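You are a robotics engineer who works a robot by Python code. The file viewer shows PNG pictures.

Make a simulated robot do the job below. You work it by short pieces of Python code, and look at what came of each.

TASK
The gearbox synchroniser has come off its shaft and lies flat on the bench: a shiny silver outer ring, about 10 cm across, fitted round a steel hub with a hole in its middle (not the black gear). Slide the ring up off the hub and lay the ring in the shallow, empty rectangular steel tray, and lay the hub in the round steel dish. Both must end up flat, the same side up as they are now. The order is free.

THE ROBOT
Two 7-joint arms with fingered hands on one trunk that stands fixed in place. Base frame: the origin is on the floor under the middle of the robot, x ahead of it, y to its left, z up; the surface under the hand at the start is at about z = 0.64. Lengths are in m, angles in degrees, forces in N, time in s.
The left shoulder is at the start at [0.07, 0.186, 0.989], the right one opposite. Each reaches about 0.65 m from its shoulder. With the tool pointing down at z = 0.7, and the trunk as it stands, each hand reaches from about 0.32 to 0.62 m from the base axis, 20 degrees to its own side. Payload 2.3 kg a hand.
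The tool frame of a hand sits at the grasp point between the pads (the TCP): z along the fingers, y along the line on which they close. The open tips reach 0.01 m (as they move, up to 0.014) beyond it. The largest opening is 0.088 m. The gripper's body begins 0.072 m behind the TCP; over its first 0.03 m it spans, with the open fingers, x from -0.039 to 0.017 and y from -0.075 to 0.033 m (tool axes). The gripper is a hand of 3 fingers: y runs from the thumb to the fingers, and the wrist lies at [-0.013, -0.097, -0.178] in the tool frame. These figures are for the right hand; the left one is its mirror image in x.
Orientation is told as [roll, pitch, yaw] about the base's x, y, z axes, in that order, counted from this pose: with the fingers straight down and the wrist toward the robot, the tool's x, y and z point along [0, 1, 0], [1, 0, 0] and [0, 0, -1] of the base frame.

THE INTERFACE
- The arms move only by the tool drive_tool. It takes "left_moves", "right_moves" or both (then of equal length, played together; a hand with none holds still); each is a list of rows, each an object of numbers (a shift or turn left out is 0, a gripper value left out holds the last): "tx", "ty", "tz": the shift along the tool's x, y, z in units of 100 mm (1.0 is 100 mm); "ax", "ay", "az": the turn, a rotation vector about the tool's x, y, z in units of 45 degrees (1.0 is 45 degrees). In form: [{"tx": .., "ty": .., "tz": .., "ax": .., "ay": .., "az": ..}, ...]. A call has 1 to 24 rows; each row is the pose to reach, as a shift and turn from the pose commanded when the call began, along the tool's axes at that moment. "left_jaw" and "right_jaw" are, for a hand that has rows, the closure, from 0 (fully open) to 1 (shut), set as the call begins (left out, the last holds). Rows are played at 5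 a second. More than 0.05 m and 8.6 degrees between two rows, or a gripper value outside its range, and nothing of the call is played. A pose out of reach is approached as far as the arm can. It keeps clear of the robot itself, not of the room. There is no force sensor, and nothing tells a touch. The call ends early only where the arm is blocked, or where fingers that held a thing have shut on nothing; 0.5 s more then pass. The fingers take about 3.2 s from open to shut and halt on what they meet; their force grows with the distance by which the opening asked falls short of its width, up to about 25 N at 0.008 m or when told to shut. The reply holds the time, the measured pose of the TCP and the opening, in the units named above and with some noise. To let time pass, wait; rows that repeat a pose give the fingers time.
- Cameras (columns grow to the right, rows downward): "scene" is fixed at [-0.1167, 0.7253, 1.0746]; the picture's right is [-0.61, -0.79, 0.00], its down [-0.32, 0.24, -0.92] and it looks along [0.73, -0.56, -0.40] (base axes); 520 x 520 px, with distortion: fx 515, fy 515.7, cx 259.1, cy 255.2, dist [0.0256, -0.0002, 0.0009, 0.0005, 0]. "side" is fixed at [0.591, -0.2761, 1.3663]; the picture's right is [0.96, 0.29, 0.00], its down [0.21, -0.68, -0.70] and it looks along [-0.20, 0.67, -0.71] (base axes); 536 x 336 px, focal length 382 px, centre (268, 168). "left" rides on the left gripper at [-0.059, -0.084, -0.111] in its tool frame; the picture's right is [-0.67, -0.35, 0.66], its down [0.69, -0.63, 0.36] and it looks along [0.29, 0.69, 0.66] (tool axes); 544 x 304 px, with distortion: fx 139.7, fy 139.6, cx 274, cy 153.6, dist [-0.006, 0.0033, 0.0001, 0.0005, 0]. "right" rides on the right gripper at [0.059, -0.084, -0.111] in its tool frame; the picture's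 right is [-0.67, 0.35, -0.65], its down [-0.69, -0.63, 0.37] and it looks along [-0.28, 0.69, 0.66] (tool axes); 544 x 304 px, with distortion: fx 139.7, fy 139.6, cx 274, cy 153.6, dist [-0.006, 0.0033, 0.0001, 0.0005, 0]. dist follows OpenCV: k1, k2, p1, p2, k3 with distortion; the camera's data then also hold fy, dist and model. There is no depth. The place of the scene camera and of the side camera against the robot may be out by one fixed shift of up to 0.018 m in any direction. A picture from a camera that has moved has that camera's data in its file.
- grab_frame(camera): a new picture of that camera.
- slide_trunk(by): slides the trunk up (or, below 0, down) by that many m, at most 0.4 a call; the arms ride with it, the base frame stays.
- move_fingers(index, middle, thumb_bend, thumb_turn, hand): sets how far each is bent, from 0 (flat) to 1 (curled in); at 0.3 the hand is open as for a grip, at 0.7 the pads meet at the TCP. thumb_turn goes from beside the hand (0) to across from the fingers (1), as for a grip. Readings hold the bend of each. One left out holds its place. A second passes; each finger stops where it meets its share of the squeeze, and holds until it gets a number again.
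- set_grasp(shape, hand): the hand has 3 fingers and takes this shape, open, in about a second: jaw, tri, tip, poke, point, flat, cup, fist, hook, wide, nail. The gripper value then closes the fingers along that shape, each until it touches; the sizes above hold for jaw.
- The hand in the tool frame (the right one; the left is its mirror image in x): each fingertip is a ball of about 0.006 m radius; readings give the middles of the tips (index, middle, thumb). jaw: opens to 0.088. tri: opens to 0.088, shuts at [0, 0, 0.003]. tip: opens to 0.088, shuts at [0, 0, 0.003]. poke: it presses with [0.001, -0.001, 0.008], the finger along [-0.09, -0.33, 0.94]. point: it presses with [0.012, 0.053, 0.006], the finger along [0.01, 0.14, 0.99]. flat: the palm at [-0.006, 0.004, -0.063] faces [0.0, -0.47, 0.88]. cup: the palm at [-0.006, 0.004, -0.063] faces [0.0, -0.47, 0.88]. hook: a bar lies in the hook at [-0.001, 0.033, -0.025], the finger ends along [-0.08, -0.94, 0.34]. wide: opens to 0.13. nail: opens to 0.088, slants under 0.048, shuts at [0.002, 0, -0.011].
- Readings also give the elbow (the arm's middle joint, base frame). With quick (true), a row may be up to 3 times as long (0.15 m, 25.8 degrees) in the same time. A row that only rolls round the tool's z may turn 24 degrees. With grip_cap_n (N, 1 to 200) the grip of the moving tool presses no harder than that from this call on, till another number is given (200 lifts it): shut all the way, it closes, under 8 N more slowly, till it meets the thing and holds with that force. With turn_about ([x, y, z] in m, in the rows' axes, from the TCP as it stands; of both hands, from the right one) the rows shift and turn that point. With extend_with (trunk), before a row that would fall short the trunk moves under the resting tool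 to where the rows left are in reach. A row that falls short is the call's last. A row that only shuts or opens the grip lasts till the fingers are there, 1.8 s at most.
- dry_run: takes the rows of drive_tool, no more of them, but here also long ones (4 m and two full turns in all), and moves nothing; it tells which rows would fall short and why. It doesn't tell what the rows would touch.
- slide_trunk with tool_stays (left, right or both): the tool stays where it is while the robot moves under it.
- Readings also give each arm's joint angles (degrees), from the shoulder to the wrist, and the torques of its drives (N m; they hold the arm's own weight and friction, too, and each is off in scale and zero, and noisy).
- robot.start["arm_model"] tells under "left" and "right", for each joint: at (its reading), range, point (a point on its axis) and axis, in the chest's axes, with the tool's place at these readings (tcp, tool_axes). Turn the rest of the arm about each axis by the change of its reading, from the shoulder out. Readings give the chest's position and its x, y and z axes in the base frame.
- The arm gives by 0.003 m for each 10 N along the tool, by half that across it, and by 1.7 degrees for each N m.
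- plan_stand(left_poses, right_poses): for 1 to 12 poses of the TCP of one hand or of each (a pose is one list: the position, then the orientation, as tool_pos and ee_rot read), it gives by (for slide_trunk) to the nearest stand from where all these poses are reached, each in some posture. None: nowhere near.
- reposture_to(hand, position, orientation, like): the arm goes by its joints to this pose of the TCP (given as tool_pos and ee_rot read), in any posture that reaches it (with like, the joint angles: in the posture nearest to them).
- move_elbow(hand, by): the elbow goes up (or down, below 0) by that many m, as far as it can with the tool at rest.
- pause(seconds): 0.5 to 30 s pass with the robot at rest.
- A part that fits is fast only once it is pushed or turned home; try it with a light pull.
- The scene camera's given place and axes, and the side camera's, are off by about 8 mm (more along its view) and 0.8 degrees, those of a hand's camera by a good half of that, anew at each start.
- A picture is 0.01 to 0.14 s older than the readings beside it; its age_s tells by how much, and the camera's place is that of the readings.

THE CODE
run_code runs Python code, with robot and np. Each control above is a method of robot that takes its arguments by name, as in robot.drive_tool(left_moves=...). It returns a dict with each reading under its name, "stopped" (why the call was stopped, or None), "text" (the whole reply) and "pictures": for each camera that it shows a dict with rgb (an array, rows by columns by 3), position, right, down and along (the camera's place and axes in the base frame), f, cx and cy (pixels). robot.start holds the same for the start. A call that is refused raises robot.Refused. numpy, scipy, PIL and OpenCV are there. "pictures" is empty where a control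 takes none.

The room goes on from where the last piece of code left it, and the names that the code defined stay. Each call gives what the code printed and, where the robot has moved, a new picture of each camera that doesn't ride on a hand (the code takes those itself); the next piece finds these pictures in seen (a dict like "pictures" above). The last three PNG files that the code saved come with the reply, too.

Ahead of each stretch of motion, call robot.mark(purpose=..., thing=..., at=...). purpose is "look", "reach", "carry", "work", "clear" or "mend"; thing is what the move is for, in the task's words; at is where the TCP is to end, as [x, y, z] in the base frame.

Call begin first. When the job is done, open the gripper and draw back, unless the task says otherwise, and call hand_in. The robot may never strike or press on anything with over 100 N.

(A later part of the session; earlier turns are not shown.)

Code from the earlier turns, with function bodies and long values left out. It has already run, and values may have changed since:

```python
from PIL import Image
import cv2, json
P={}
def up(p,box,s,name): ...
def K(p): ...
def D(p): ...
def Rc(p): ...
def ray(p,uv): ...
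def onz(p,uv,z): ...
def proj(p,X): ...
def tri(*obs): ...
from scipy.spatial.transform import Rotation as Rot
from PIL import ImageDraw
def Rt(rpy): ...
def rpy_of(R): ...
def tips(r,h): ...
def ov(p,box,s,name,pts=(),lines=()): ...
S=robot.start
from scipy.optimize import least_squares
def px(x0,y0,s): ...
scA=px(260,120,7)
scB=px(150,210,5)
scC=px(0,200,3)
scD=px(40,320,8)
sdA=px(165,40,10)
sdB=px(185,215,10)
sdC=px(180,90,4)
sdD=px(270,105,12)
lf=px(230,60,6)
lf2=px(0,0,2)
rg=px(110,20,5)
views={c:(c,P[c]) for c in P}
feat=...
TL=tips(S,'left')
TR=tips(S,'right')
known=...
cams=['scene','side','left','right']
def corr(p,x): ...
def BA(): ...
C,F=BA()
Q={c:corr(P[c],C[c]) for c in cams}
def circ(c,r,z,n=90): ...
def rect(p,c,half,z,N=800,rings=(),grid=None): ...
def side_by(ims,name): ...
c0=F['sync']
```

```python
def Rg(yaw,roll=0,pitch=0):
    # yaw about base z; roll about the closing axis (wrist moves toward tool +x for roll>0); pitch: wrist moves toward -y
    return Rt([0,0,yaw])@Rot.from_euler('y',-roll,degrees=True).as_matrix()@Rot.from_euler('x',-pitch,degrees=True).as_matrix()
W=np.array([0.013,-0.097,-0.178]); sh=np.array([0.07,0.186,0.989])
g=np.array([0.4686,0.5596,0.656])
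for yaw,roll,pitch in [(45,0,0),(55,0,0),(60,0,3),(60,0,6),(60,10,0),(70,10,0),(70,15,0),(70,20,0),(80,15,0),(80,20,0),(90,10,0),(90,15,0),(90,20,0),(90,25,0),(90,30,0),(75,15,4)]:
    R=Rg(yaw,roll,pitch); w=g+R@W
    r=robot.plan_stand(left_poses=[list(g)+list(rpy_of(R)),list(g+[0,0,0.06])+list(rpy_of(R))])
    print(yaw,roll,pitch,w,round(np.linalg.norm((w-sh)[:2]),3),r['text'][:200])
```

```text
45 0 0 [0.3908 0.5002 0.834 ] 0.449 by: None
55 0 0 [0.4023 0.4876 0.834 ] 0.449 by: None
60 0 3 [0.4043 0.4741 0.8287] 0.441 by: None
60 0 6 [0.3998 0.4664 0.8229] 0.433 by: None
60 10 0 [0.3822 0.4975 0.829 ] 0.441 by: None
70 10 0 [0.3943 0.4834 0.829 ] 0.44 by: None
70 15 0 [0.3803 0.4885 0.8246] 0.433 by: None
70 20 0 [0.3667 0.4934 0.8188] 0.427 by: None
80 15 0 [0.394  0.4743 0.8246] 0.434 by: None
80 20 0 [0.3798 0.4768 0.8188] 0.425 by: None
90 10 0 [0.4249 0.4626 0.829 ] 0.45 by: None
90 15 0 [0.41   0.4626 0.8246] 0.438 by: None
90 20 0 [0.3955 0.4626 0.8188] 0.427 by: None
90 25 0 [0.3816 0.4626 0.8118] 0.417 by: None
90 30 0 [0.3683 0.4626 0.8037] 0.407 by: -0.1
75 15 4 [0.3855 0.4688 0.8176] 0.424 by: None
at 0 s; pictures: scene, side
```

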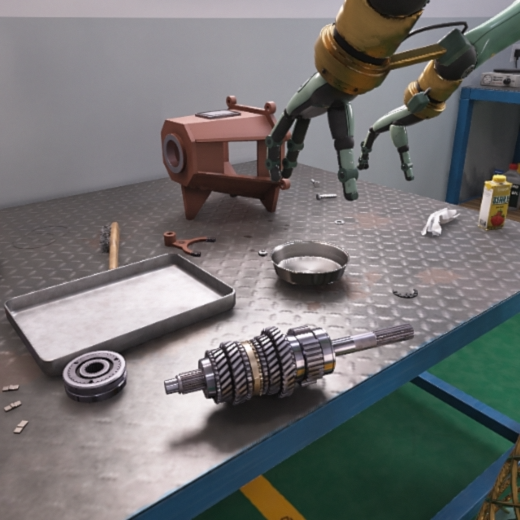

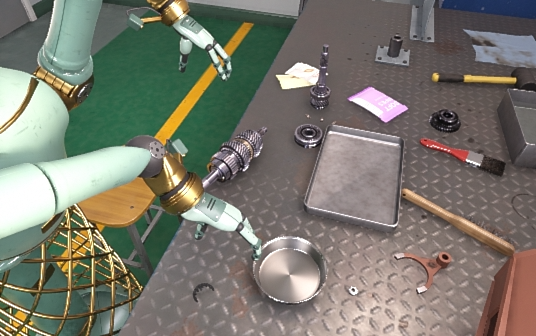

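```python
AM=S['arm_model']
def fk(q,h='left',chest=None,full=False):
    m=AM[h]; R=np.eye(3); t=np.zeros(3); pts=[]
    for i in range(7):
        a=np.array(m['axis'][i]);a/=np.linalg.norm(a);p=np.array(m['point'][i])
        pts.append(R@p+t)
        Ri=Rot.from_rotvec(a*np.radians(q[i]-m['at'][i])).as_matrix()
        t=t+R@(p-Ri@p); R=R@Ri
    cp=np.array(S['chest position']) if chest is None else chest; CA=np.array(S['chest axes']).T
    pos=cp+CA@(R@np.array(m['tcp'])+t); Ro=CA@R@np.array(m['tool_axes']).T
    if full: return pos,Ro,cp+np.array(pts)@CA.T
    return pos,Ro
q0=np.array(S['left_joint angles'])
p,R,pts=fk(q0,full=True); print(p,R,pts,(pts-p)@R)
for e in (2,10,20,30,40,50,60):
    q=q0.copy();q[3]=e;_,_,pts=fk(q,full=True);print(e,np.linalg.norm(pts[5]-pts[1]))
def ik(pos,R,dz,qi,h='left',w=1e-5):
    lo,hi=np.array(AM[h]['range']).T; ch=np.array(S['chest position'])+[0,0,dz]
    def f(q):
        p,Ro=fk(q,h,ch); return np.r_[p-pos,0.2*Rot.from_matrix(Ro@R.T).as_rotvec(),w*(q-qi)]
    s=least_squares(f,np.clip(qi,lo+.1,hi-.1),bounds=(lo,hi)); return s.x,np.linalg.norm(s.fun[:6])
for yaw,roll,pitch in [(60,0,6),(60,0,12),(60,10,6),(70,15,0),(70,20,0),(80,20,0),(90,20,0),(90,25,0),(90,30,0),(75,15,4)]:
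    R=Rg(yaw,roll,pitch)
    q,e=ik(g,R,-0.14,q0); print(yaw,roll,pitch,q.round(0),round(e,4))
def rows_to(p0,R0_,poses):
    out=[]
    for p,R in poses:
        t=R0_.T@(np.array(p)-p0)*10; a=np.degrees(Rot.from_matrix(R0_.T@R).as_rotvec())/45
        out.append(dict(tx=float(t[0]),ty=float(t[1]),tz=float(t[2]),ax=float(a[0]),ay=float(a[1]),az=float(a[2])))
    return out
pL=np.array(S['left_tool_pos']);RL=Rt(S['left_ee_rot'])
for yaw,roll,pitch in [(60,0,6),(60,0,12),(60,10,6),(70,15,0),(70,20,0),(80,20,0),(90,20,0),(90,25,0),(90,30,0),(75,15,4)]:
    r=robot.dry_run(left_moves=rows_to(pL,RL,[(g+[0,0,0.22],Rg(yaw,roll,pitch)),(g+[0,0,0.14],Rg(yaw,roll,pitch))]))
    print(yaw,roll,pitch,r['text'][:500])
```

```text
[0.2531 0.374  0.9316] [[ 0.0002  1.      0.0022]
 [ 1.     -0.0002  0.0011]
 [ 0.0011  0.0022 -1.    ]] [[0.0696 0.1329 0.9899]
 [0.0696 0.1866 0.9898]
 [0.104  0.1812 1.049 ]
 [0.1864 0.1915 1.1879]
 [0.1839 0.2616 1.1743]
 [0.1559 0.3865 1.1093]
 [0.189  0.3866 1.0654]] [[-0.2411 -0.1834 -0.0589]
 [-0.1874 -0.1834 -0.0589]
 [-0.1927 -0.1489 -0.1179]
 [-0.1823 -0.0662 -0.2566]
 [-0.1122 -0.0687 -0.243 ]
 [ 0.0126 -0.0969 -0.1779]
 [ 0.0127 -0.0638 -0.1339]]
2 0.4406945291226776
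10 0.44229902060600446
20 0.441279198652657
30 0.436906254590307
40 0.42921362974479327
50 0.41826017352881273
60 0.4041297233600547
60 0 6 [ 89.  20. -80.  44. -90.  39. 172.] 0.008
60 0 12 [ 91.  17. -75.  49. -94.  30. 171.] 0.0
60 10 6 [ 95.  25. -68.  44. -92.  36. 167.] 0.0
70 15 0 [ 97.  24. -67.  49. -90.  37. 172.] 0.0134
70 20 0 [ 98.  27. -63.  47. -90.  36. 172.] 0.0059
80 20 0 [102.  22. -58.  58. -90.  27. 172.] 0.0192
90 20 0 [110.  39. -13.  41. -34. -31.  81.] 0.0
90 25 0 [108.  22. -48.  65. -90.  13. 172.] 0.0229
90 30 0 [117.  39. -19.  56. -45. -13.  99.] 0.0
75 15 4 [ 99.  19. -63.  57. -90.  28. 172.] 0.016
60 0 6 left hand would fall short: row 1, 2 (row 1: joint 7 at its end (1 is at the shoulder); short by 0.011 m and 2.0 degrees; another posture of the arm reaches the last pose; with extend_with the robot looks for a place from which the rows are in reach)
left fingertips at the last pose, as now bent (base frame): [[0.498, 0.599, 0.798], [0.486, 0.607, 0.797], [0.444, 0.516, 0.789]]
60 0 12 every row is in reach
left fingertips at the last pose, as now bent (base frame): [[0.497, 0.598, 0.803], [0.486, 0.606, 0.802], [0.444, 0.517, 0.783]]
60 10 6 every row is in reach
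left fingertips at the last pose, as now bent (base frame): [[0.497, 0.599, 0.799], [0.486, 0.607, 0.796], [0.445, 0.516, 0.789]]
70 15 0 left hand would fall short: row 1, 2 (row 1: joint 7 at its end (1 is at the shoulder); short by 0.021 m and 5.0 degrees; another posture of the arm reaches the last pose; with extend_with the robot looks for a place from which the rows are in reach)
left fingertips at the last pose, as now bent (base frame): [[0.491, 0.603, 0.794], [0.479, 0.609, 0.79], [0.452, 0.512, 0.794]]
70 20 0 left hand would fall short: row 1, 2 (row 1: joint 7 at its end (1 is at the shoulder); short by 0.015 m and 4.0 degrees; another posture of the arm reaches the last pose; with extend_with the robot looks for a place from which the rows are in reach)
left fingertips at the last pose, as now bent (base frame): [[0.491, 0.603, 0.795], [0.479, 0.609, 0.789], [0.452, 0.512, 0.794]]
80 20 0 left hand would fall short: row 1, 2 (row 1: joint 7 at its end (1 is at the shoulder); short by 0.03 m and 9.0 degrees; another posture of the arm reaches the last pose; with extend_with the robot looks for a place from which the rows are in reach)
left fingertips at the last pose, as now bent (base frame): [[0.483, 0.606, 0.795], [0.47, 0.61, 0.789], [0.46, 0.51, 0.794]]
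90 20 0 left hand would fall short: row 1, 2 (row 1: joint 7 at its end (1 is at the shoulder); short by 0.047 m and 15.0 degrees; another posture of the arm reaches the last pose; with extend_with the robot looks for a place from which the rows are in reach)
left fingertips at the last pose, as now bent (base frame): [[0.474, 0.608, 0.795], [0.461, 0.609, 0.789], [0.469, 0.509, 0.794]]
90 25 0 left hand would fall short: row 1, 2 (row 1: joint 7 at its end (1 is at the shoulder); short by 0.039 m and 12.0 degrees; another posture of the arm reaches the last pose; with extend_with the robot looks for a place from which the rows are in reach)
left fingertips at the last pose, as now bent (base frame): [[0.474, 0.608, 0.795], [0.462, 0.609, 0.788], [0.469, 0.509, 0.794]]
90 30 0 left hand would fall short: row 1, 2 (row 1: joint 7 at its end (1 is at the shoulder); short by 0.029 m and 9.0 degrees; another posture of the arm reaches the last pose; with extend_with the robot looks for a place from which the rows are in reach)
left fingertips at the last pose, as now bent (base frame): [[0.474, 0.608, 0.796], [0.463, 0.609, 0.788], [0.469, 0.509, 0.794]]
75 15 4 left hand would fall short: row 1, 2 (row 1: joint 7 at its end (1 is at the shoulder); short by 0.024 m and 7.0 degrees; another posture of the arm reaches the last pose; with extend_with the robot looks for a place from which the rows are in reach)
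left fingertips at the last pose, as now bent (base frame): [[0.486, 0.605, 0.798], [0.473, 0.61, 0.793], [0.457, 0.511, 0.791]]
at 0 s; pictures: scene, side
```

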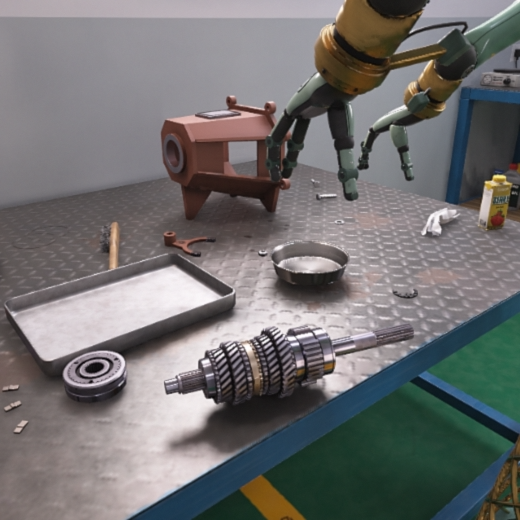

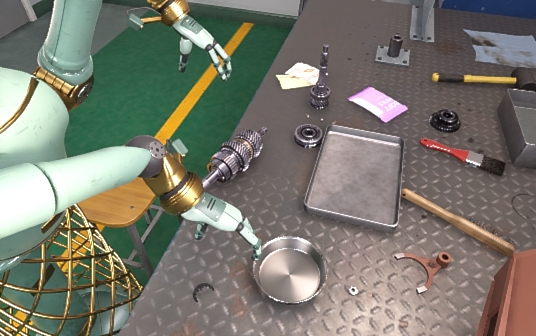

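```python
for n,a,b in [('thumb dip',(618,385),(183,243)),('thumb pip',(590,165),(195,140)),('idx dip',(212,300),(565,335)),('idx pip',(250,175),(520,250)),('mid dip',(92,310),(635,305)),('mid pip',(92,155),(625,195))]:
    X,e=tri((Q['scene'],scA(*a)),(Q['side'],sdA(*b))); print(n,RL.T@(X-pL),e)
b=onz(Q['side'],(320,103),0.64); print('upright shaft base',b,[ (z,proj(Q['side'],[b[0],b[1],z])[0].round(0)) for z in (0.78,0.82,0.86)])
print('carton',onz(Q['scene'],(492,226),0.64),'rag',onz(Q['scene'],(438,228),0.64))
# null space at the pick pose
rng=np.random.default_rng(0)
Rp=Rg(74,16,2.5)
sols=[]
for k in range(24):
    qi=np.array([rng.uniform(80,125),rng.uniform(20,55),rng.uniform(-100,20),45,rng.uniform(-80,100),-30,rng.uniform(-30,90)])
    q,e=ik(g+[0,0,0.06],Rp,-0.13,qi)
    if e<5e-4:
        _,_,pts=fk(q,chest=np.array(S['chest position'])+[0,0,-0.13],full=True); sols.append((q,pts[3]))
for q,el in sorted(sols,key=lambda s:s[0][2]):
    path=np.array([fk(q0+(q-q0)*t)[0] for t in np.linspace(0,1,21)])
    print(q.round(0),el,'len',np.linalg.norm(np.diff(path,axis=0),axis=1).sum().round(3),path[10],path[:,1].max().round(3),path[:,2].min().round(3))
```

```text
thumb dip [-0.005  -0.042  -0.0151] [array([0.5, 0.1]), array([ 0.2, -0.1])]
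thumb pip [-0.0081 -0.0324 -0.0428] [array([1.2, 0.4]), array([ 0.5, -0.2])]
idx dip [-0.0077  0.0458 -0.01  ] [array([0.1, 0. ]), array([0., 0.])]
idx pip [-0.0093  0.0387 -0.03  ] [array([0.5, 0.2]), array([ 0.2, -0.1])]
mid dip [ 0.0087  0.0551 -0.0093] [array([0., 0.]), array([0., 0.])]
mid pip [ 0.0103  0.0538 -0.0337] [array([-0.3, -0.2]), array([-0.1,  0.2])]
upright shaft base [0.4681 0.7419 0.64  ] [(0.78, array([325.,  64.])), (0.82, array([326.,  52.])), (0.86, array([328.,  39.]))]
carton [ 0.4513 -0.3955  0.64  ] rag [ 0.5222 -0.2875  0.64  ]
[100.  23. -76.  43.  79. -44.  12.] [0.2698 0.2957 0.8899] len 0.598 [0.3419 0.645  1.0558] 0.658 0.846
[103.  24. -69.  43.  70. -40.  13.] [0.2669 0.2982 0.8984] len 0.568 [0.3576 0.6379 1.0399] 0.653 0.846
[104.  24. -67.  43.  67. -39.  14.] [0.2659 0.2992 0.9008] len 0.559 [0.3622 0.6354 1.0351] 0.651 0.846
[107.  25. -60.  43.  57. -36.  17.] [0.2621 0.3028 0.908 ] len 0.529 [0.3767 0.6266 1.0191] 0.643 0.846
[108.  26. -59.  43.  55. -36.  17.] [0.2615 0.3034 0.9091] len 0.524 [0.3788 0.6251 1.0166] 0.642 0.846
[109.  26. -57.  43.  51. -35.  18.] [0.26   0.3049 0.9113] len 0.513 [0.3836 0.6216 1.0109] 0.639 0.846
[109.  26. -56.  43.  51. -35.  19.] [0.2597 0.3051 0.9117] len 0.511 [0.3845 0.6209 1.0098] 0.639 0.846
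[110.  27. -54.  43.  47. -34.  20.] [0.2583 0.3065 0.9137] len 0.502 [0.3887 0.6175 1.0046] 0.636 0.846
[110.  27. -53.  43.  45. -34.  20.] [0.2575 0.3073 0.9146] len 0.497 [0.3908 0.6158 1.0019] 0.634 0.846
[114.  30. -44.  43.  28. -31.  27.] [0.2504 0.3145 0.9217] len 0.452 [0.408  0.5984 0.9774] 0.62 0.846
[115.  31. -42.  43.  25. -31.  29.] [0.2489 0.316  0.9228] len 0.443 [0.4111 0.5947 0.9725] 0.617 0.846
[117.  33. -34.  43.  10. -29.  36.] [0.2426 0.3226 0.9265] len 0.408 [0.4221 0.5784 0.9519] 0.602 0.846
[119.  36. -27.  43.  -3. -29.  42.] [0.2368 0.3287 0.9285] len 0.379 [0.4299 0.5633 0.9338] 0.589 0.846
[119.  36. -27.  43.  -4. -29.  42.] [0.2366 0.3289 0.9285] len 0.378 [0.4301 0.5629 0.9333] 0.589 0.846
[119.  37. -25.  43.  -8. -29.  44.] [0.2347 0.3309 0.9289] len 0.369 [0.4322 0.5578 0.9275] 0.584 0.846
[119.  37. -25.  43.  -8. -29.  45.] [0.2346 0.3311 0.9289] len 0.369 [0.4324 0.5575 0.927 ] 0.584 0.846
[120.  37. -23.  43. -11. -30.  46.] [0.2334 0.3324 0.9291] len 0.363 [0.4337 0.5543 0.9234] 0.581 0.846
[122.  41. -13.  43. -30. -31.  55.] [0.2246 0.3419 0.9286] len 0.335 [0.4416 0.5308 0.8975] 0.565 0.846
[122.  46.  -2.  43. -46. -34.  61.] [0.2168 0.3505 0.9256] len 0.335 [0.4479 0.5086 0.875 ] 0.56 0.846
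[122.  46.  -0.  43. -50. -35.  62.] [0.2152 0.3523 0.9247] len 0.339 [0.4493 0.5038 0.8704] 0.56 0.846
[122.  48.   3.  43. -54. -36.  64.] [0.2129 0.3549 0.9231] len 0.347 [0.4513 0.4966 0.8636] 0.56 0.846
[122.  49.   7.  43. -59. -37.  65.] [0.2108 0.3573 0.9214] len 0.356 [0.4534 0.4895 0.8572] 0.56 0.846
[122.  49.   7.  43. -59. -37.  65.] [0.2107 0.3574 0.9213] len 0.356 [0.4534 0.4892 0.857 ] 0.56 0.846
[122.  51.  12.  43. -65. -39.  67.] [0.2077 0.3609 0.9184] len 0.372 [0.4567 0.4783 0.8476] 0.56 0.846
at 0 s; pictures: none, as the robot has not moved
```

```python
def brief(r,h='left'):
    print('stopped',r.get('stopped'),'clock',r.get('clock'))
    for k in ('tool_pos','ee_rot','gripper_width','bend','fingertips','joint angles','joint torques','elbow'): print(' ',k,r.get(h+'_'+k))
    print('  chest',r.get('chest position'))
robot.mark(purpose='reach',thing='silver outer ring',at=[float(v) for v in g])
r=robot.set_grasp(shape='wide',hand='left'); brief(r)
pre=g+[0,0,0.19]
r=robot.reposture_to(hand='left',position=[float(v) for v in pre],orientation=[float(v) for v in rpy_of(Rp)],like=[121,39,-19,43,-19,-30,50]); brief(r)
r1=robot.grab_frame(camera='left'); L1=r1['pictures']['left']
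q1=corr(L1,C['left'])
ov(q1,(122,0,544,304),3,'a.png',tips(r1,'left'),[circ(c0,0.04,0.665)])
```

```text
stopped None clock 0.9
  tool_pos [0.2573, 0.3745, 0.93]
  ee_rot [0.0, 0.2, 0.1]
  gripper_width 0.1277
  bend [0.14, 0.17, 0.0, 1.0]
  fingertips [[-0.0048, 0.0692, -0.0113], [0.0093, 0.0685, -0.009], [0.0006, -0.0695, -0.0122]]
  joint angles [149.9, -4.6, -86.0, 124.0, -108.1, 75.9, 63.7]
  joint torques [2.87, -1.72, -1.25, -1.77, 0.31, 0.21, 0.05]
  elbow [0.1886, 0.1893, 1.1874]
  chest [0.0037, 0.0027, 0.9901]
stopped None clock 3.5
  tool_pos [0.4707, 0.562, 0.8456]
  ee_rot [-16.0, -2.4, 74.9]
  gripper_width 0.1301
  bend [0.13, 0.15, 0.0, 1.0]
  fingertips [[-0.0057, 0.0704, -0.0124], [0.0096, 0.0705, -0.0119], [0.0006, -0.0709, -0.0134]]
  joint angles [122.6, 38.4, -21.0, 45.7, -19.0, -28.8, 50.2]
  joint torques [5.17, -2.41, -0.01, -2.71, -0.14, 0.46, 0.02]
  elbow [0.2289, 0.3348, 1.0628]
  chest [0.0057, 0.0031, 0.9894]
Traceback (most recent call last):
  File "code10", line 12, in <module>
    ov(q1,(122,0,544,304),3,'a.png',tips(r1,'left'),[circ(c0,0.04,0.665)])
                                    ~~~~^^^^^^^^^^^
  File "code3", line 7, in tips
    def tips(r,h): return np.array(r[h+'_tool_pos'])+np.array(r[h+'_fingertips'])@Rt(r[h+'_ee_rot']).T
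                                   ~^^^^^^^^^^^^^^^
KeyError: 'left_tool_pos'
at 4 s; pictures: scene, side
```

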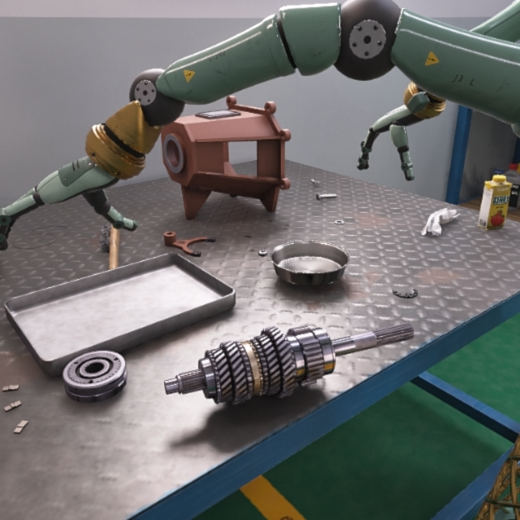

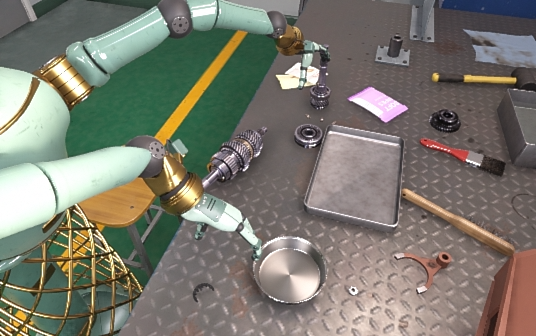

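```python
st=r; st1=r; seen1=dict(seen)
ov(q1,(122,0,544,304),3,'a.png',tips(st,'left'),[circ(c0,0.04,0.665)])
ov(corr(seen['side'],C['side']),(260,20,360,160),7,'b.png',tips(st,'left'))
ov(corr(seen['scene'],C['scene']),(0,130,170,270),6,'c.png',tips(st,'left'))
```

```text
at 4 s; pictures: a.png, b.png, c.png
```

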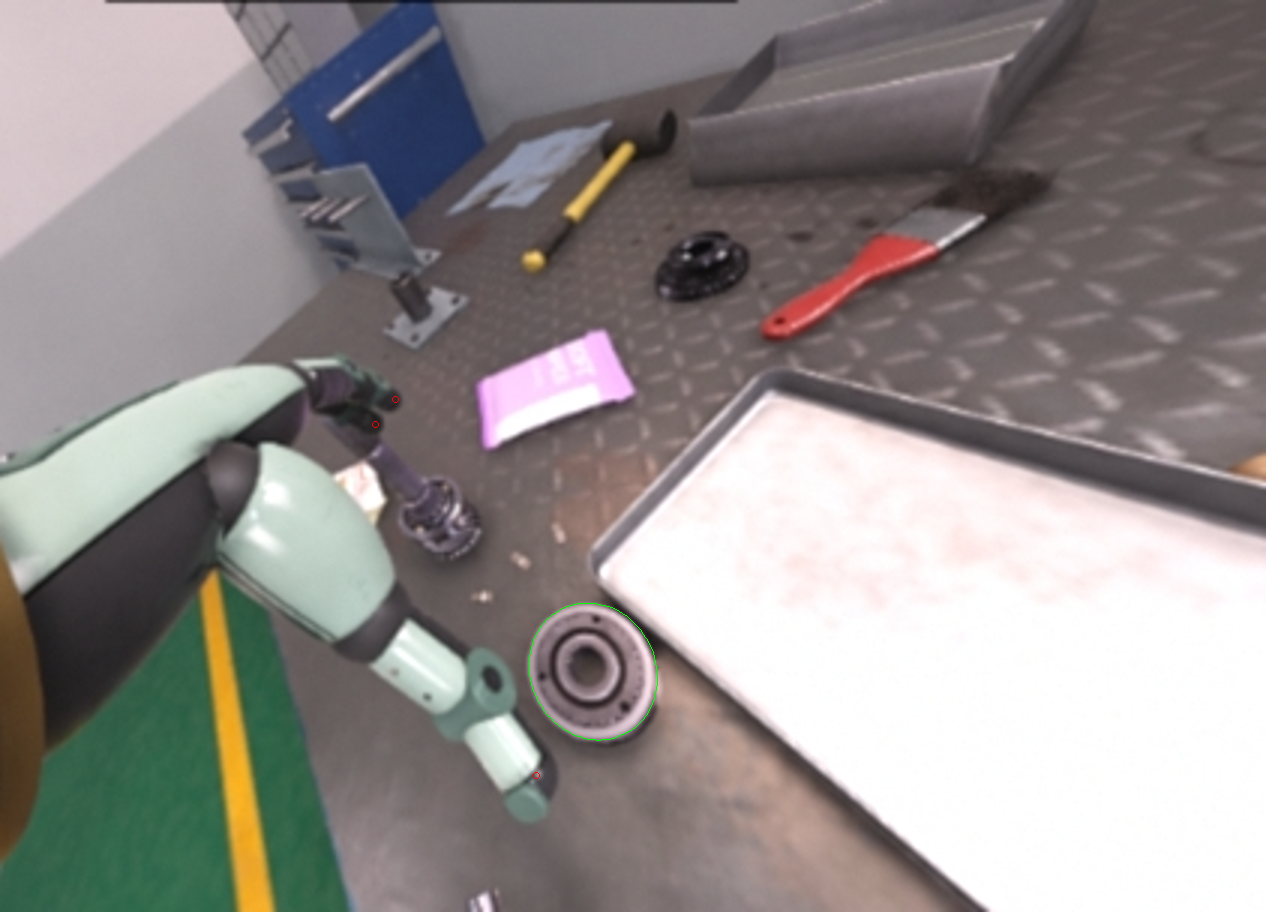

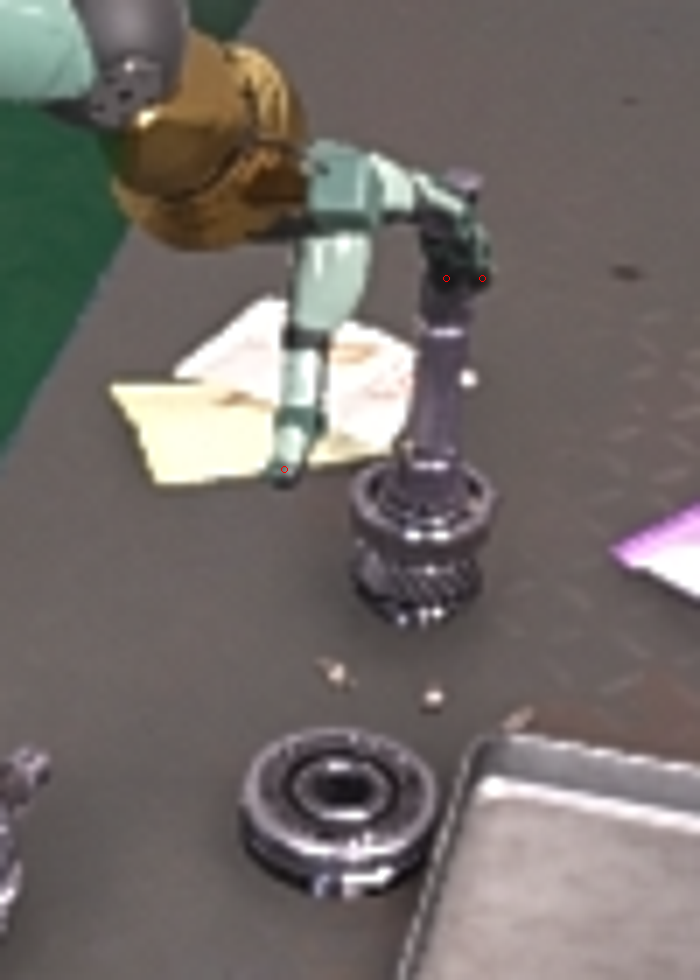

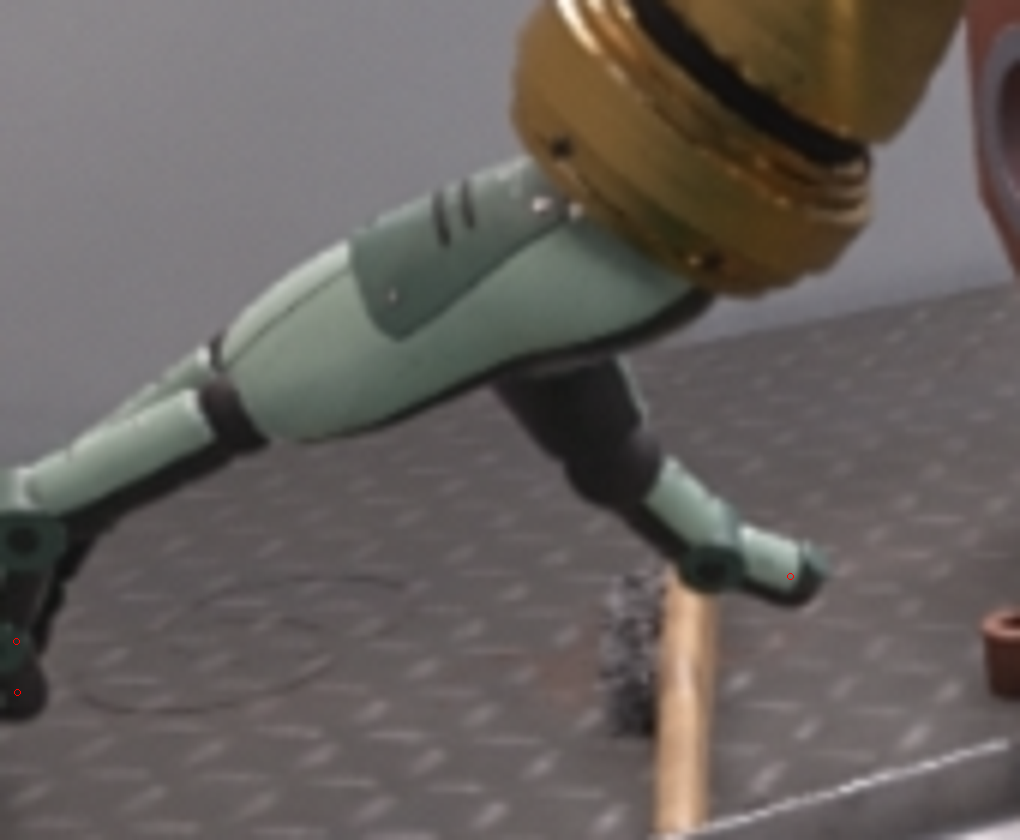

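```python
st=robot.slide_trunk(by=-0.13); brief(st); print(st['right_tool_pos'])
def hand(): return corr(robot.grab_frame(camera='left')['pictures']['left'],C['left'])
def cam(c): return corr(robot.grab_frame(camera=c)['pictures'][c],C[c])
q2=hand(); st2=st
ov(q2,(220,110,420,290),6,'a.png',tips(st,'left'),[circ(c0,0.04,0.665)])
side_by([rect(q,c0,0.07,0.665,700,rings=(.01,.02,.03,.04,.05)) for q in(q1,q2)],'b.png')
```

```text
stopped None clock 5.6
  tool_pos [0.4707, 0.562, 0.7165]
  ee_rot [-15.9, -2.6, 74.9]
  gripper_width 0.1301
  bend [0.13, 0.15, 0.0, 1.0]
  fingertips [[-0.0057, 0.0704, -0.0124], [0.0096, 0.0705, -0.0119], [0.0006, -0.0709, -0.0134]]
  joint angles [122.3, 38.4, -20.7, 44.9, -18.9, -29.3, 50.0]
  joint torques [5.22, -2.67, 0.21, -2.92, -0.02, 0.48, 0.07]
  elbow [0.2282, 0.3329, 0.9322]
  chest [0.0041, 0.0036, 0.8579]
[0.4382, 0.0331, 0.7188]
at 6 s; pictures: scene, side, a.png, b.png
```

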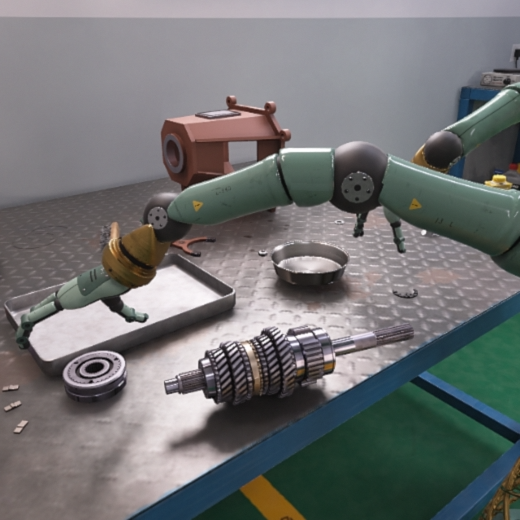

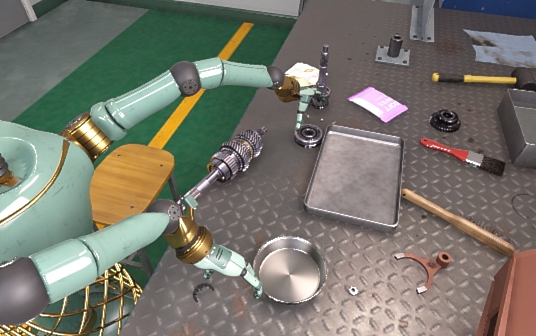

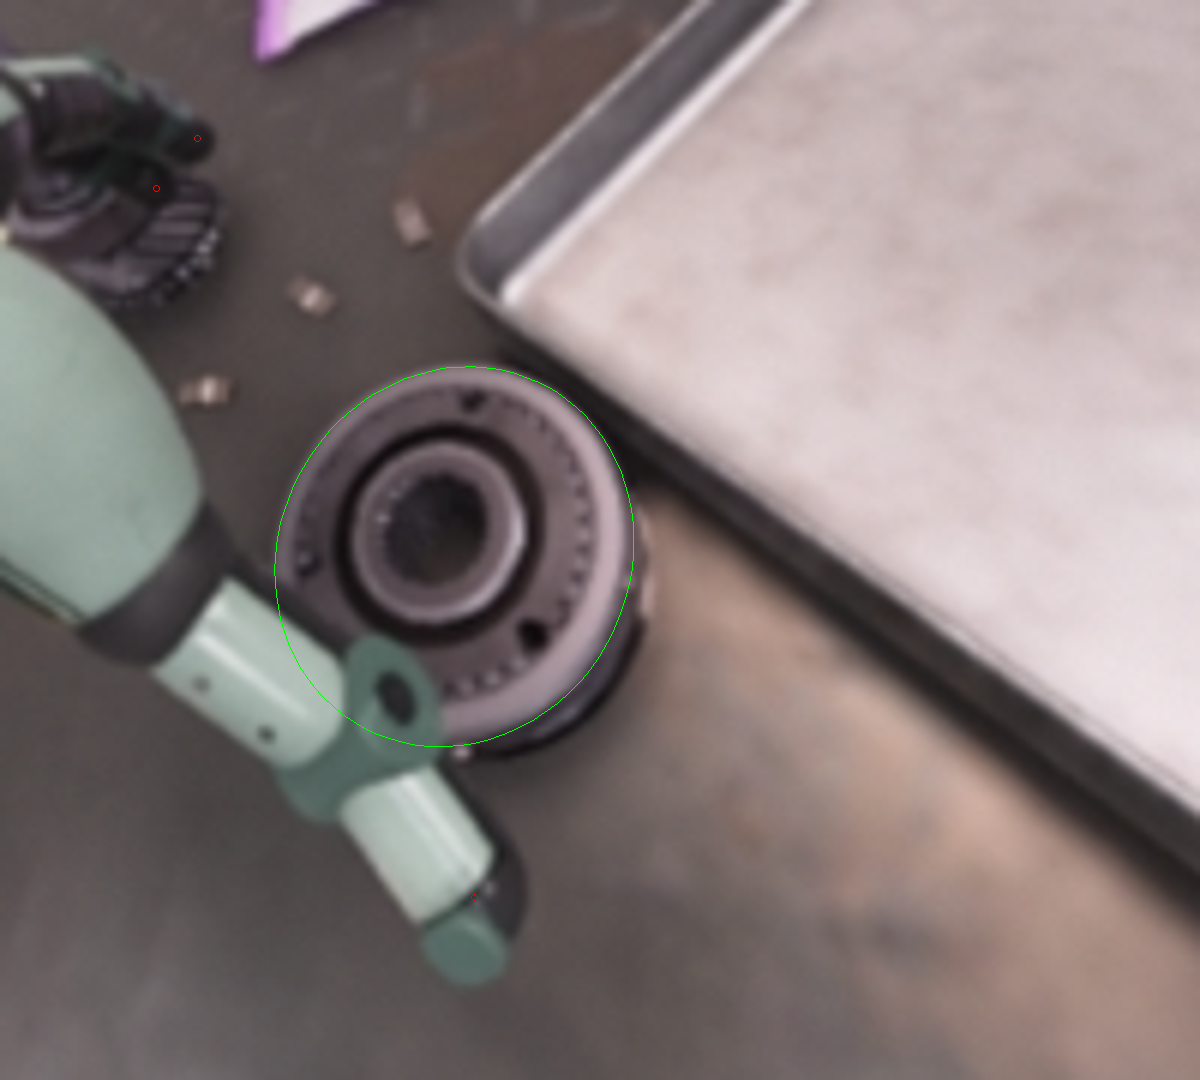

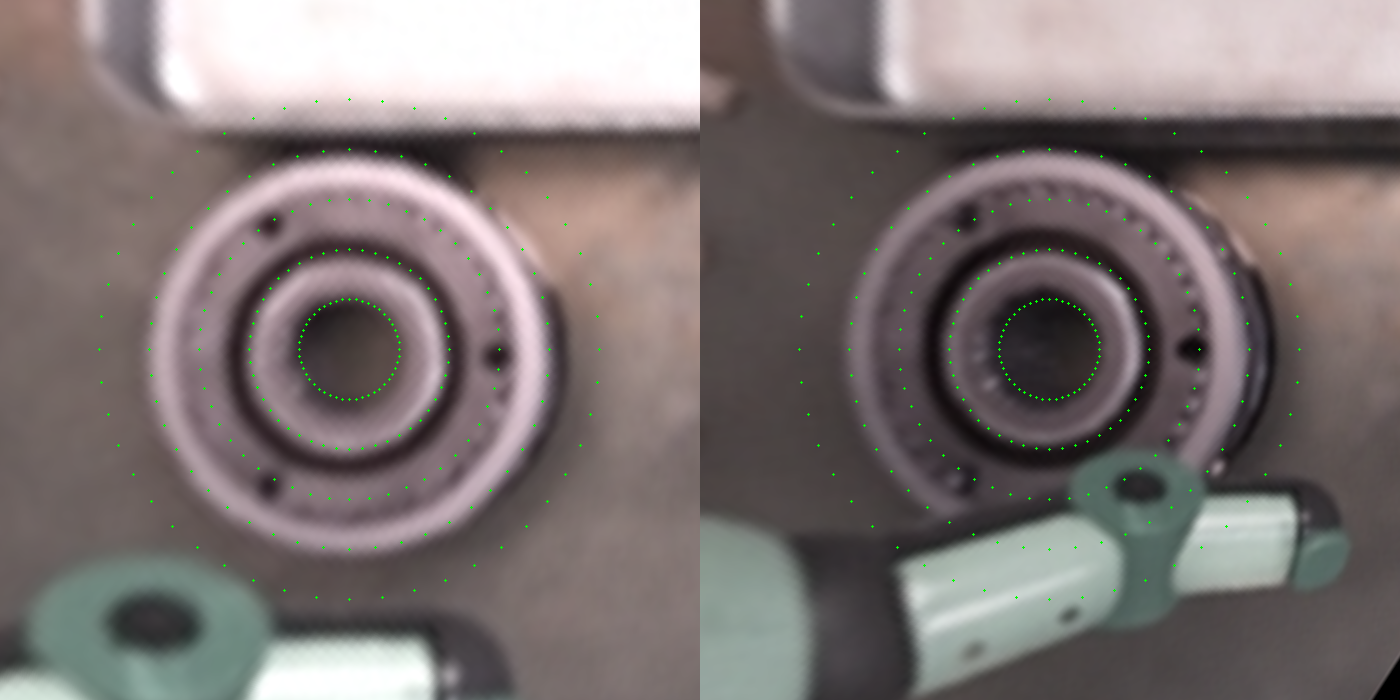

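```python
c0=np.array([0.4685,0.5601,0.6655])
ims=[robot.grab_frame(camera='scene')['pictures']['scene'] for i in range(6)]
qs=corr(ims[0],C['scene']); a=np.mean([np.asarray(i['rgb'],float) for i in ims],0); qs['rgb']=(255*(a/255)**0.55)
ov(qs,(55,340,135,410),14,'a.png',[[c0[0]+0.04*np.cos(t),c0[1]+0.04*np.sin(t),z] for t in np.radians([110,165,215]) for z in (0.640,0.645,0.65,0.655,0.66,0.665)])
def interp(pa,Ra,pb,Rb,n,ease=True):
    rv=Rot.from_matrix(Ra.T@Rb).as_rotvec(); out=[]
    for i in range(1,n+1):
        t=i/n; t=t*t*(3-2*t) if ease else t
        out.append((pa+(pb-pa)*t,Ra@Rot.from_rotvec(rv*t).as_matrix()))
    return out
cp=np.array(st['left_tool_pos']); cR=Rt(st['left_ee_rot'])
gr=np.array([0.4693,0.560,0.657])
print(robot.dry_run(left_moves=rows_to(cp,cR,interp(cp,cR,gr,cR,7)))['text'])
```

```text
every row is in reach
left fingertips at the last pose, as now bent (base frame): [[0.487, 0.625, 0.673], [0.475, 0.629, 0.668], [0.445, 0.489, 0.666]]
at 6 s; pictures: scene, side, a.png
```

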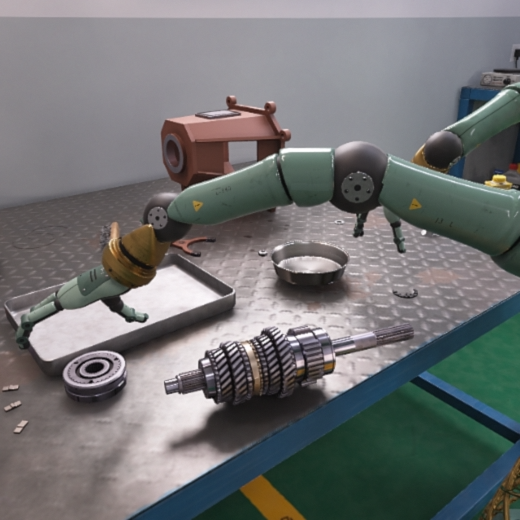

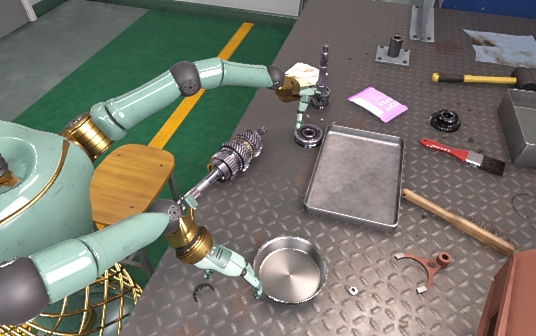

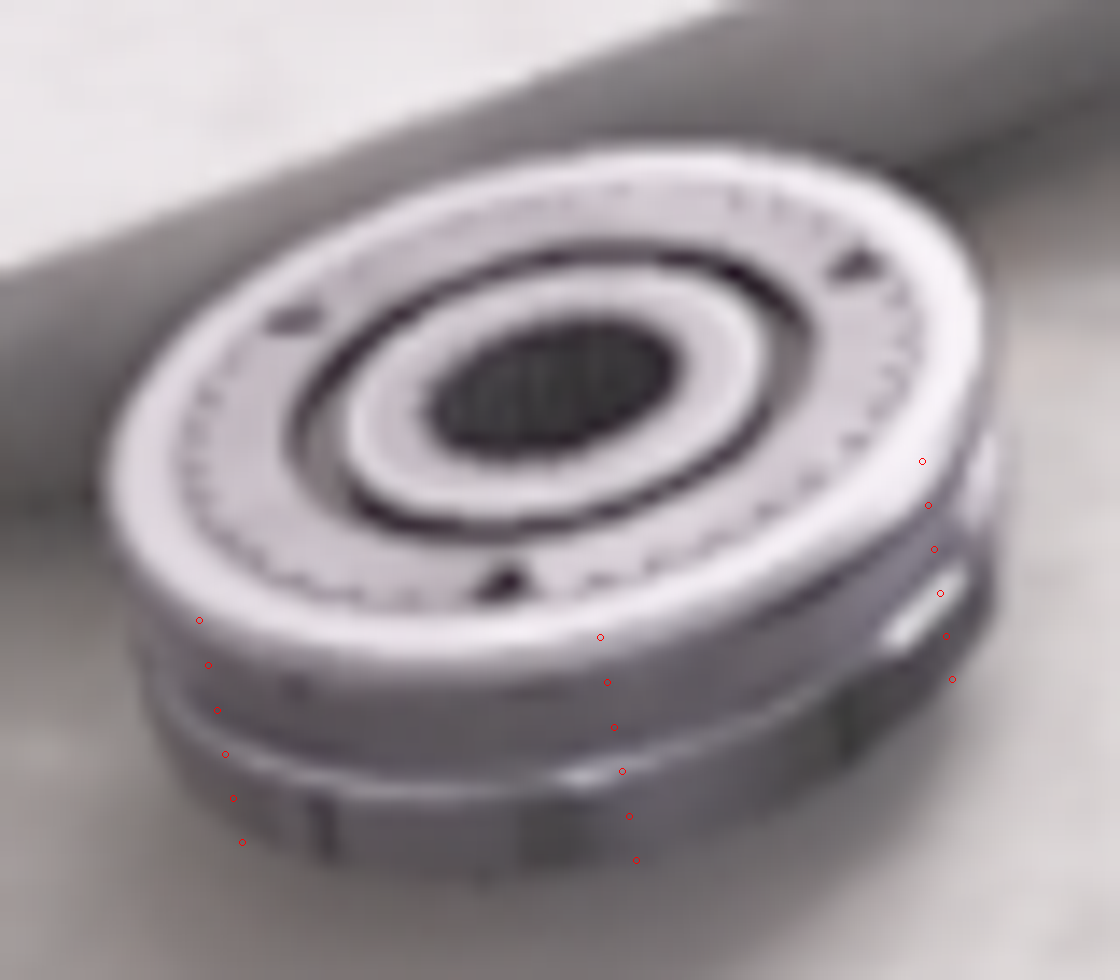

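```python
def go(poses,jaw=None,**kw):
    global cp,cR,st
    a=dict(left_moves=rows_to(cp,cR,poses),**kw)
    if jaw is not None: a['left_jaw']=jaw
    st=robot.drive_tool(**a)
    cp,cR=np.array(poses[-1][0]),poses[-1][1]
    brief(st); print('  cmd',cp,rpy_of(cR)); print(tips(st,'left'))
    if st['stopped']: print(st['text'])
    return st
go(interp(cp,cR,gr,cR,7),jaw=0.19)
print(st['text'])
q3=hand()
ov(q3,(220,110,420,290),6,'a.png',tips(st,'left'),[circ(c0,0.04,0.6655)])
ov(cam('scene'),(20,290,170,410),8,'b.png',tips(st,'left'))
ov(cam('side'),(270,90,350,165),10,'c.png',tips(st,'left'))
```

```text
stopped None clock 7.6
  tool_pos [0.4697, 0.56, 0.6571]
  ee_rot [-16.0, -2.6, 74.9]
  gripper_width 0.1043
  bend [0.25, 0.25, 0.02, 0.99]
  fingertips [[-0.0047, 0.0578, -0.0034], [0.0084, 0.0581, -0.0017], [0.0, -0.0582, -0.0029]]
  joint angles [112.3, 39.0, -18.7, 46.1, -17.0, -20.4, 52.9]
  joint torques [5.82, -2.04, -0.18, -2.55, -0.07, 0.38, 0.03]
  elbow [0.24, 0.3359, 0.9051]
  chest [0.0044, 0.0037, 0.8578]
  cmd [0.4693 0.56   0.657 ] [-15.9  -2.6  74.9]
[[0.4881 0.6146 0.6643]
 [0.4766 0.6183 0.6591]
 [0.4537 0.504  0.6572]]
clock: 7.6
left_tool_pos: [0.4697, 0.56, 0.6571]
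left_ee_rot: [-16.0, -2.6, 74.9]
left_gripper_width: 0.1043
left_shape: wide
left_bend: [0.25, 0.25, 0.02, 0.99]
left_fingertips: [[-0.0047, 0.0578, -0.0034], [0.0084, 0.0581, -0.0017], [0.0, -0.0582, -0.0029]]
left_joint angles: [112.3, 39.0, -18.7, 46.1, -17.0, -20.4, 52.9]
left_joint torques: [5.82, -2.04, -0.18, -2.55, -0.07, 0.38, 0.03]
left_elbow: [0.24, 0.3359, 0.9051]
right_tool_pos: [0.4373, 0.0342, 0.7181]
right_ee_rot: [-0.2, 0.1, 0.2]
right_gripper_width: 0.0877
right_shape: jaw
right_bend: [0.3, 0.3, 0.3, 0.97]
right_fingertips: [[0.0049, 0.0488, 0.0018], [-0.0085, 0.0495, 0.0031], [-0.0006, -0.0497, 0.0012]]
right_joint angles: [122.3, 0.7, 62.3, 92.2, 83.3, 62.5, -85.7]
right_joint torques: [4.23, 1.57, 1.82, -2.69, -0.2, 0.02, -0.04]
right_elbow: [0.2687, -0.1678, 0.9727]
left joints allow a turn about the tool's z of: [40.0, -20.0]
trunk travel left (down, up): [-0.417, 0.423]
chest position: [0.0044, 0.0037, 0.8578]
chest axes: [[1.0, 0.0, -0.0053], [0.0, 1.0, -0.0034], [0.0053, 0.0034, 1.0]]
at 8 s; pictures: scene, side, a.png, b.png, c.png
```

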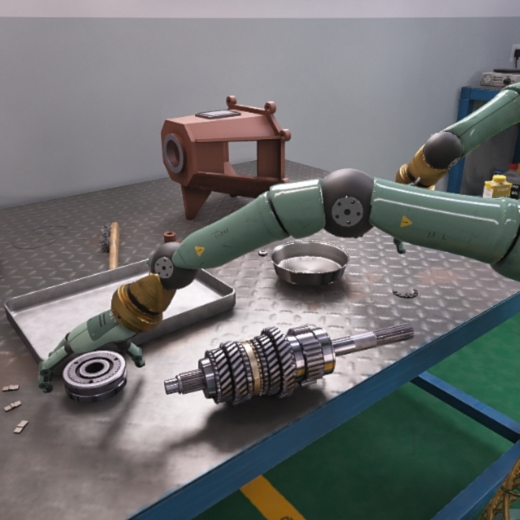

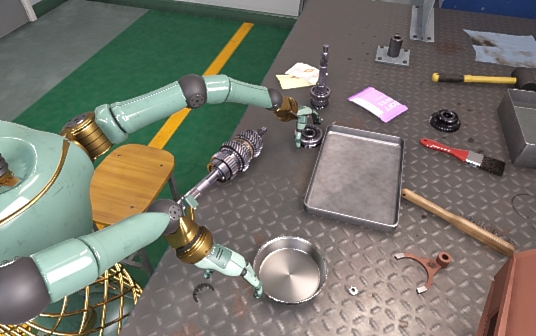

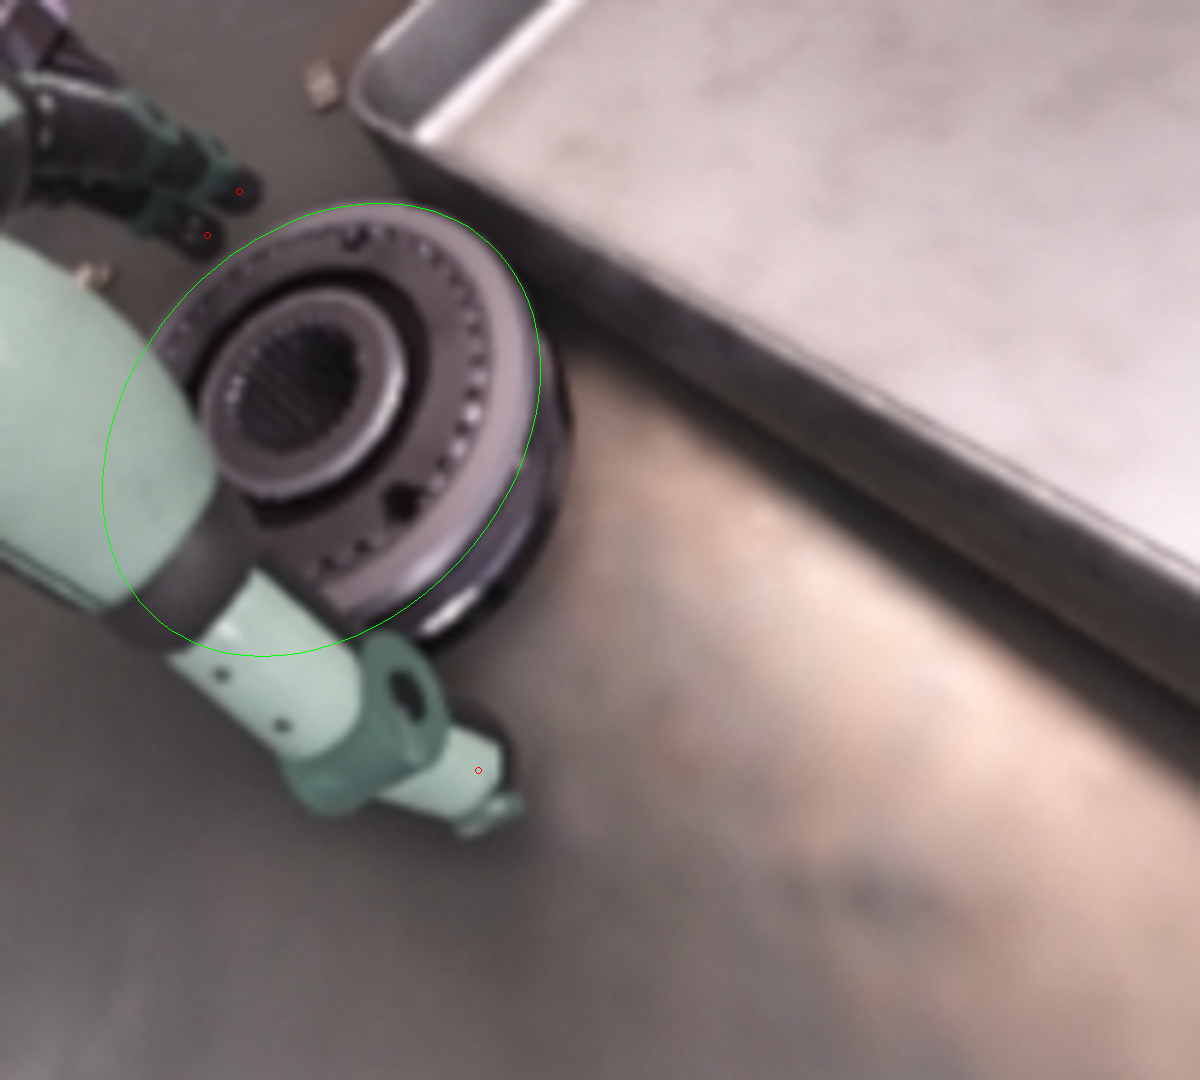

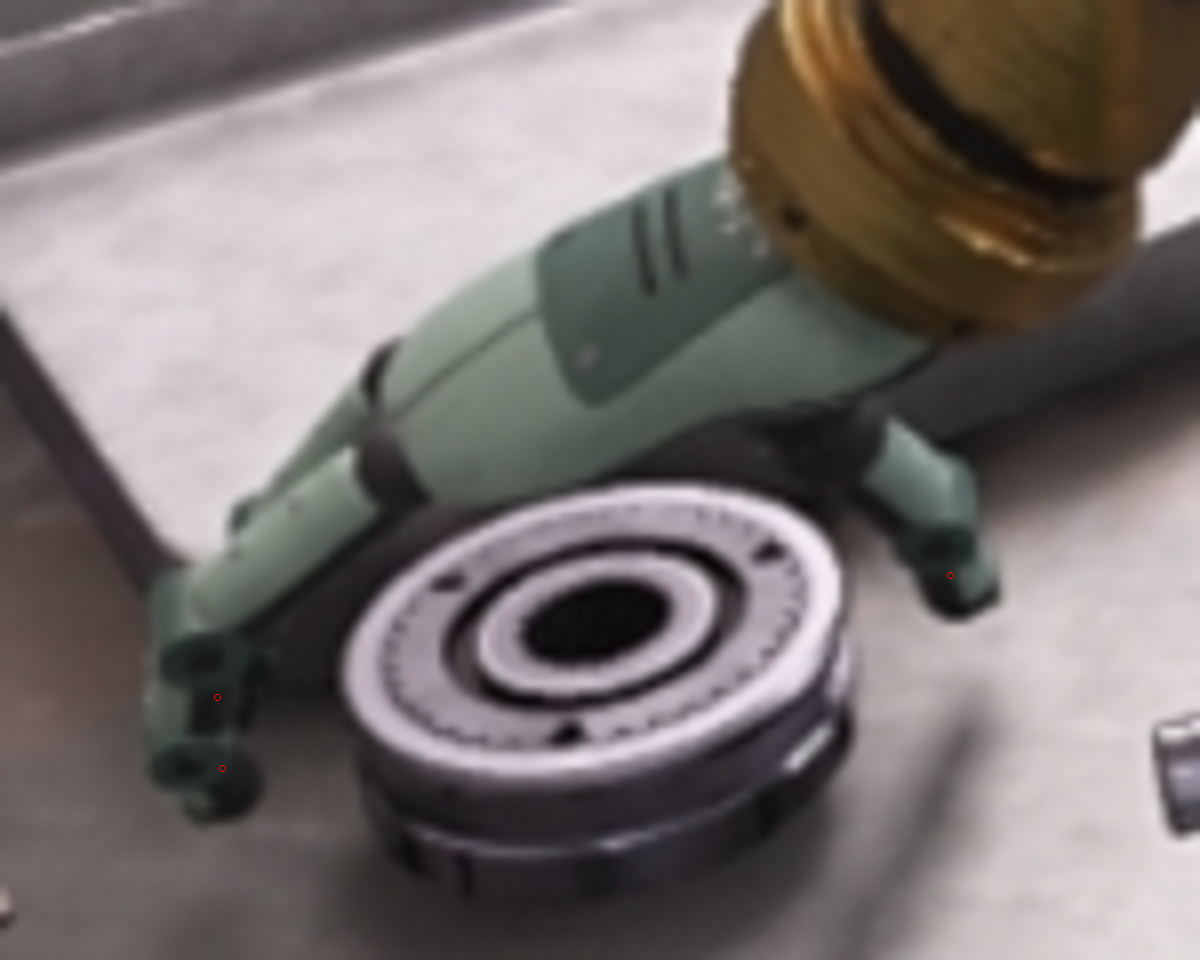

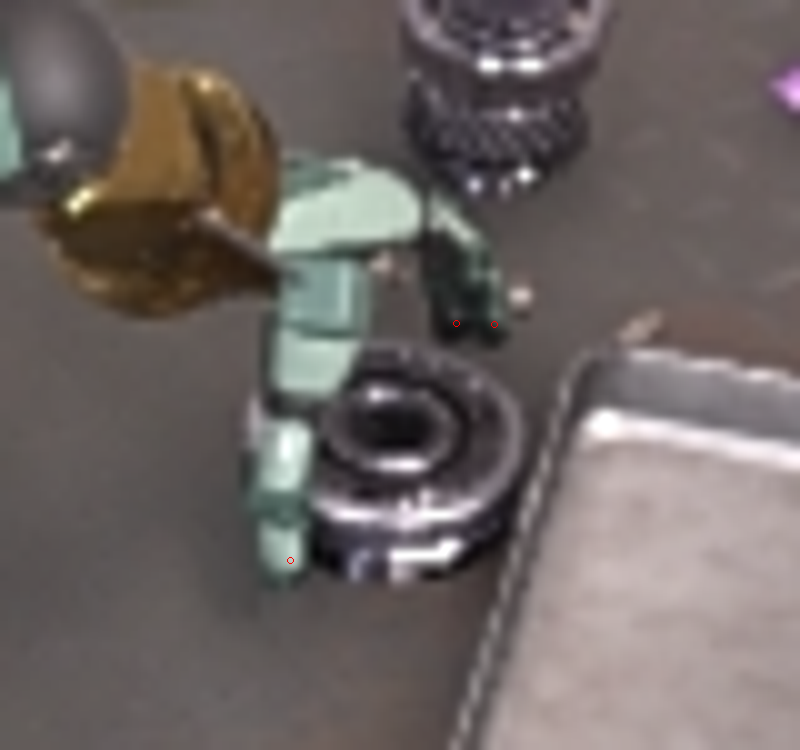

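```python
gr=np.array([0.4690,0.560,0.6555])
go([(gr,cR)]*6,jaw=1.0)
q4=hand()
ov(q4,(220,110,420,290),6,'a.png',tips(st,'left'),[circ(c0,0.04,0.6655)])
ov(cam('scene'),(20,290,170,410),8,'b.png',tips(st,'left'),[circ(c0,0.04,0.6655)])
```

```text
stopped None clock 9.3
  tool_pos [0.4683, 0.5599, 0.6548]
  ee_rot [-16.0, -2.5, 74.8]
  gripper_width 0.0749
  bend [0.36, 0.37, 0.36, 0.97]
  fingertips [[-0.0052, 0.044, 0.0026], [0.0097, 0.0428, 0.0026], [0.0001, -0.0429, 0.0025]]
  joint angles [112.2, 39.1, -18.7, 46.3, -17.0, -20.1, 52.8]
  joint torques [4.84, -1.08, -0.51, -1.6, -0.14, 0.01, 0.0]
  elbow [0.2385, 0.3383, 0.9023]
  chest [0.003, 0.0017, 0.8592]
  cmd [0.469  0.56   0.6555] [-15.9  -2.6  74.9]
[[0.4854 0.6009 0.6557]
 [0.4713 0.6036 0.6515]
 [0.4577 0.5185 0.6505]]
at 9 s; pictures: scene, side, a.png, b.png
```

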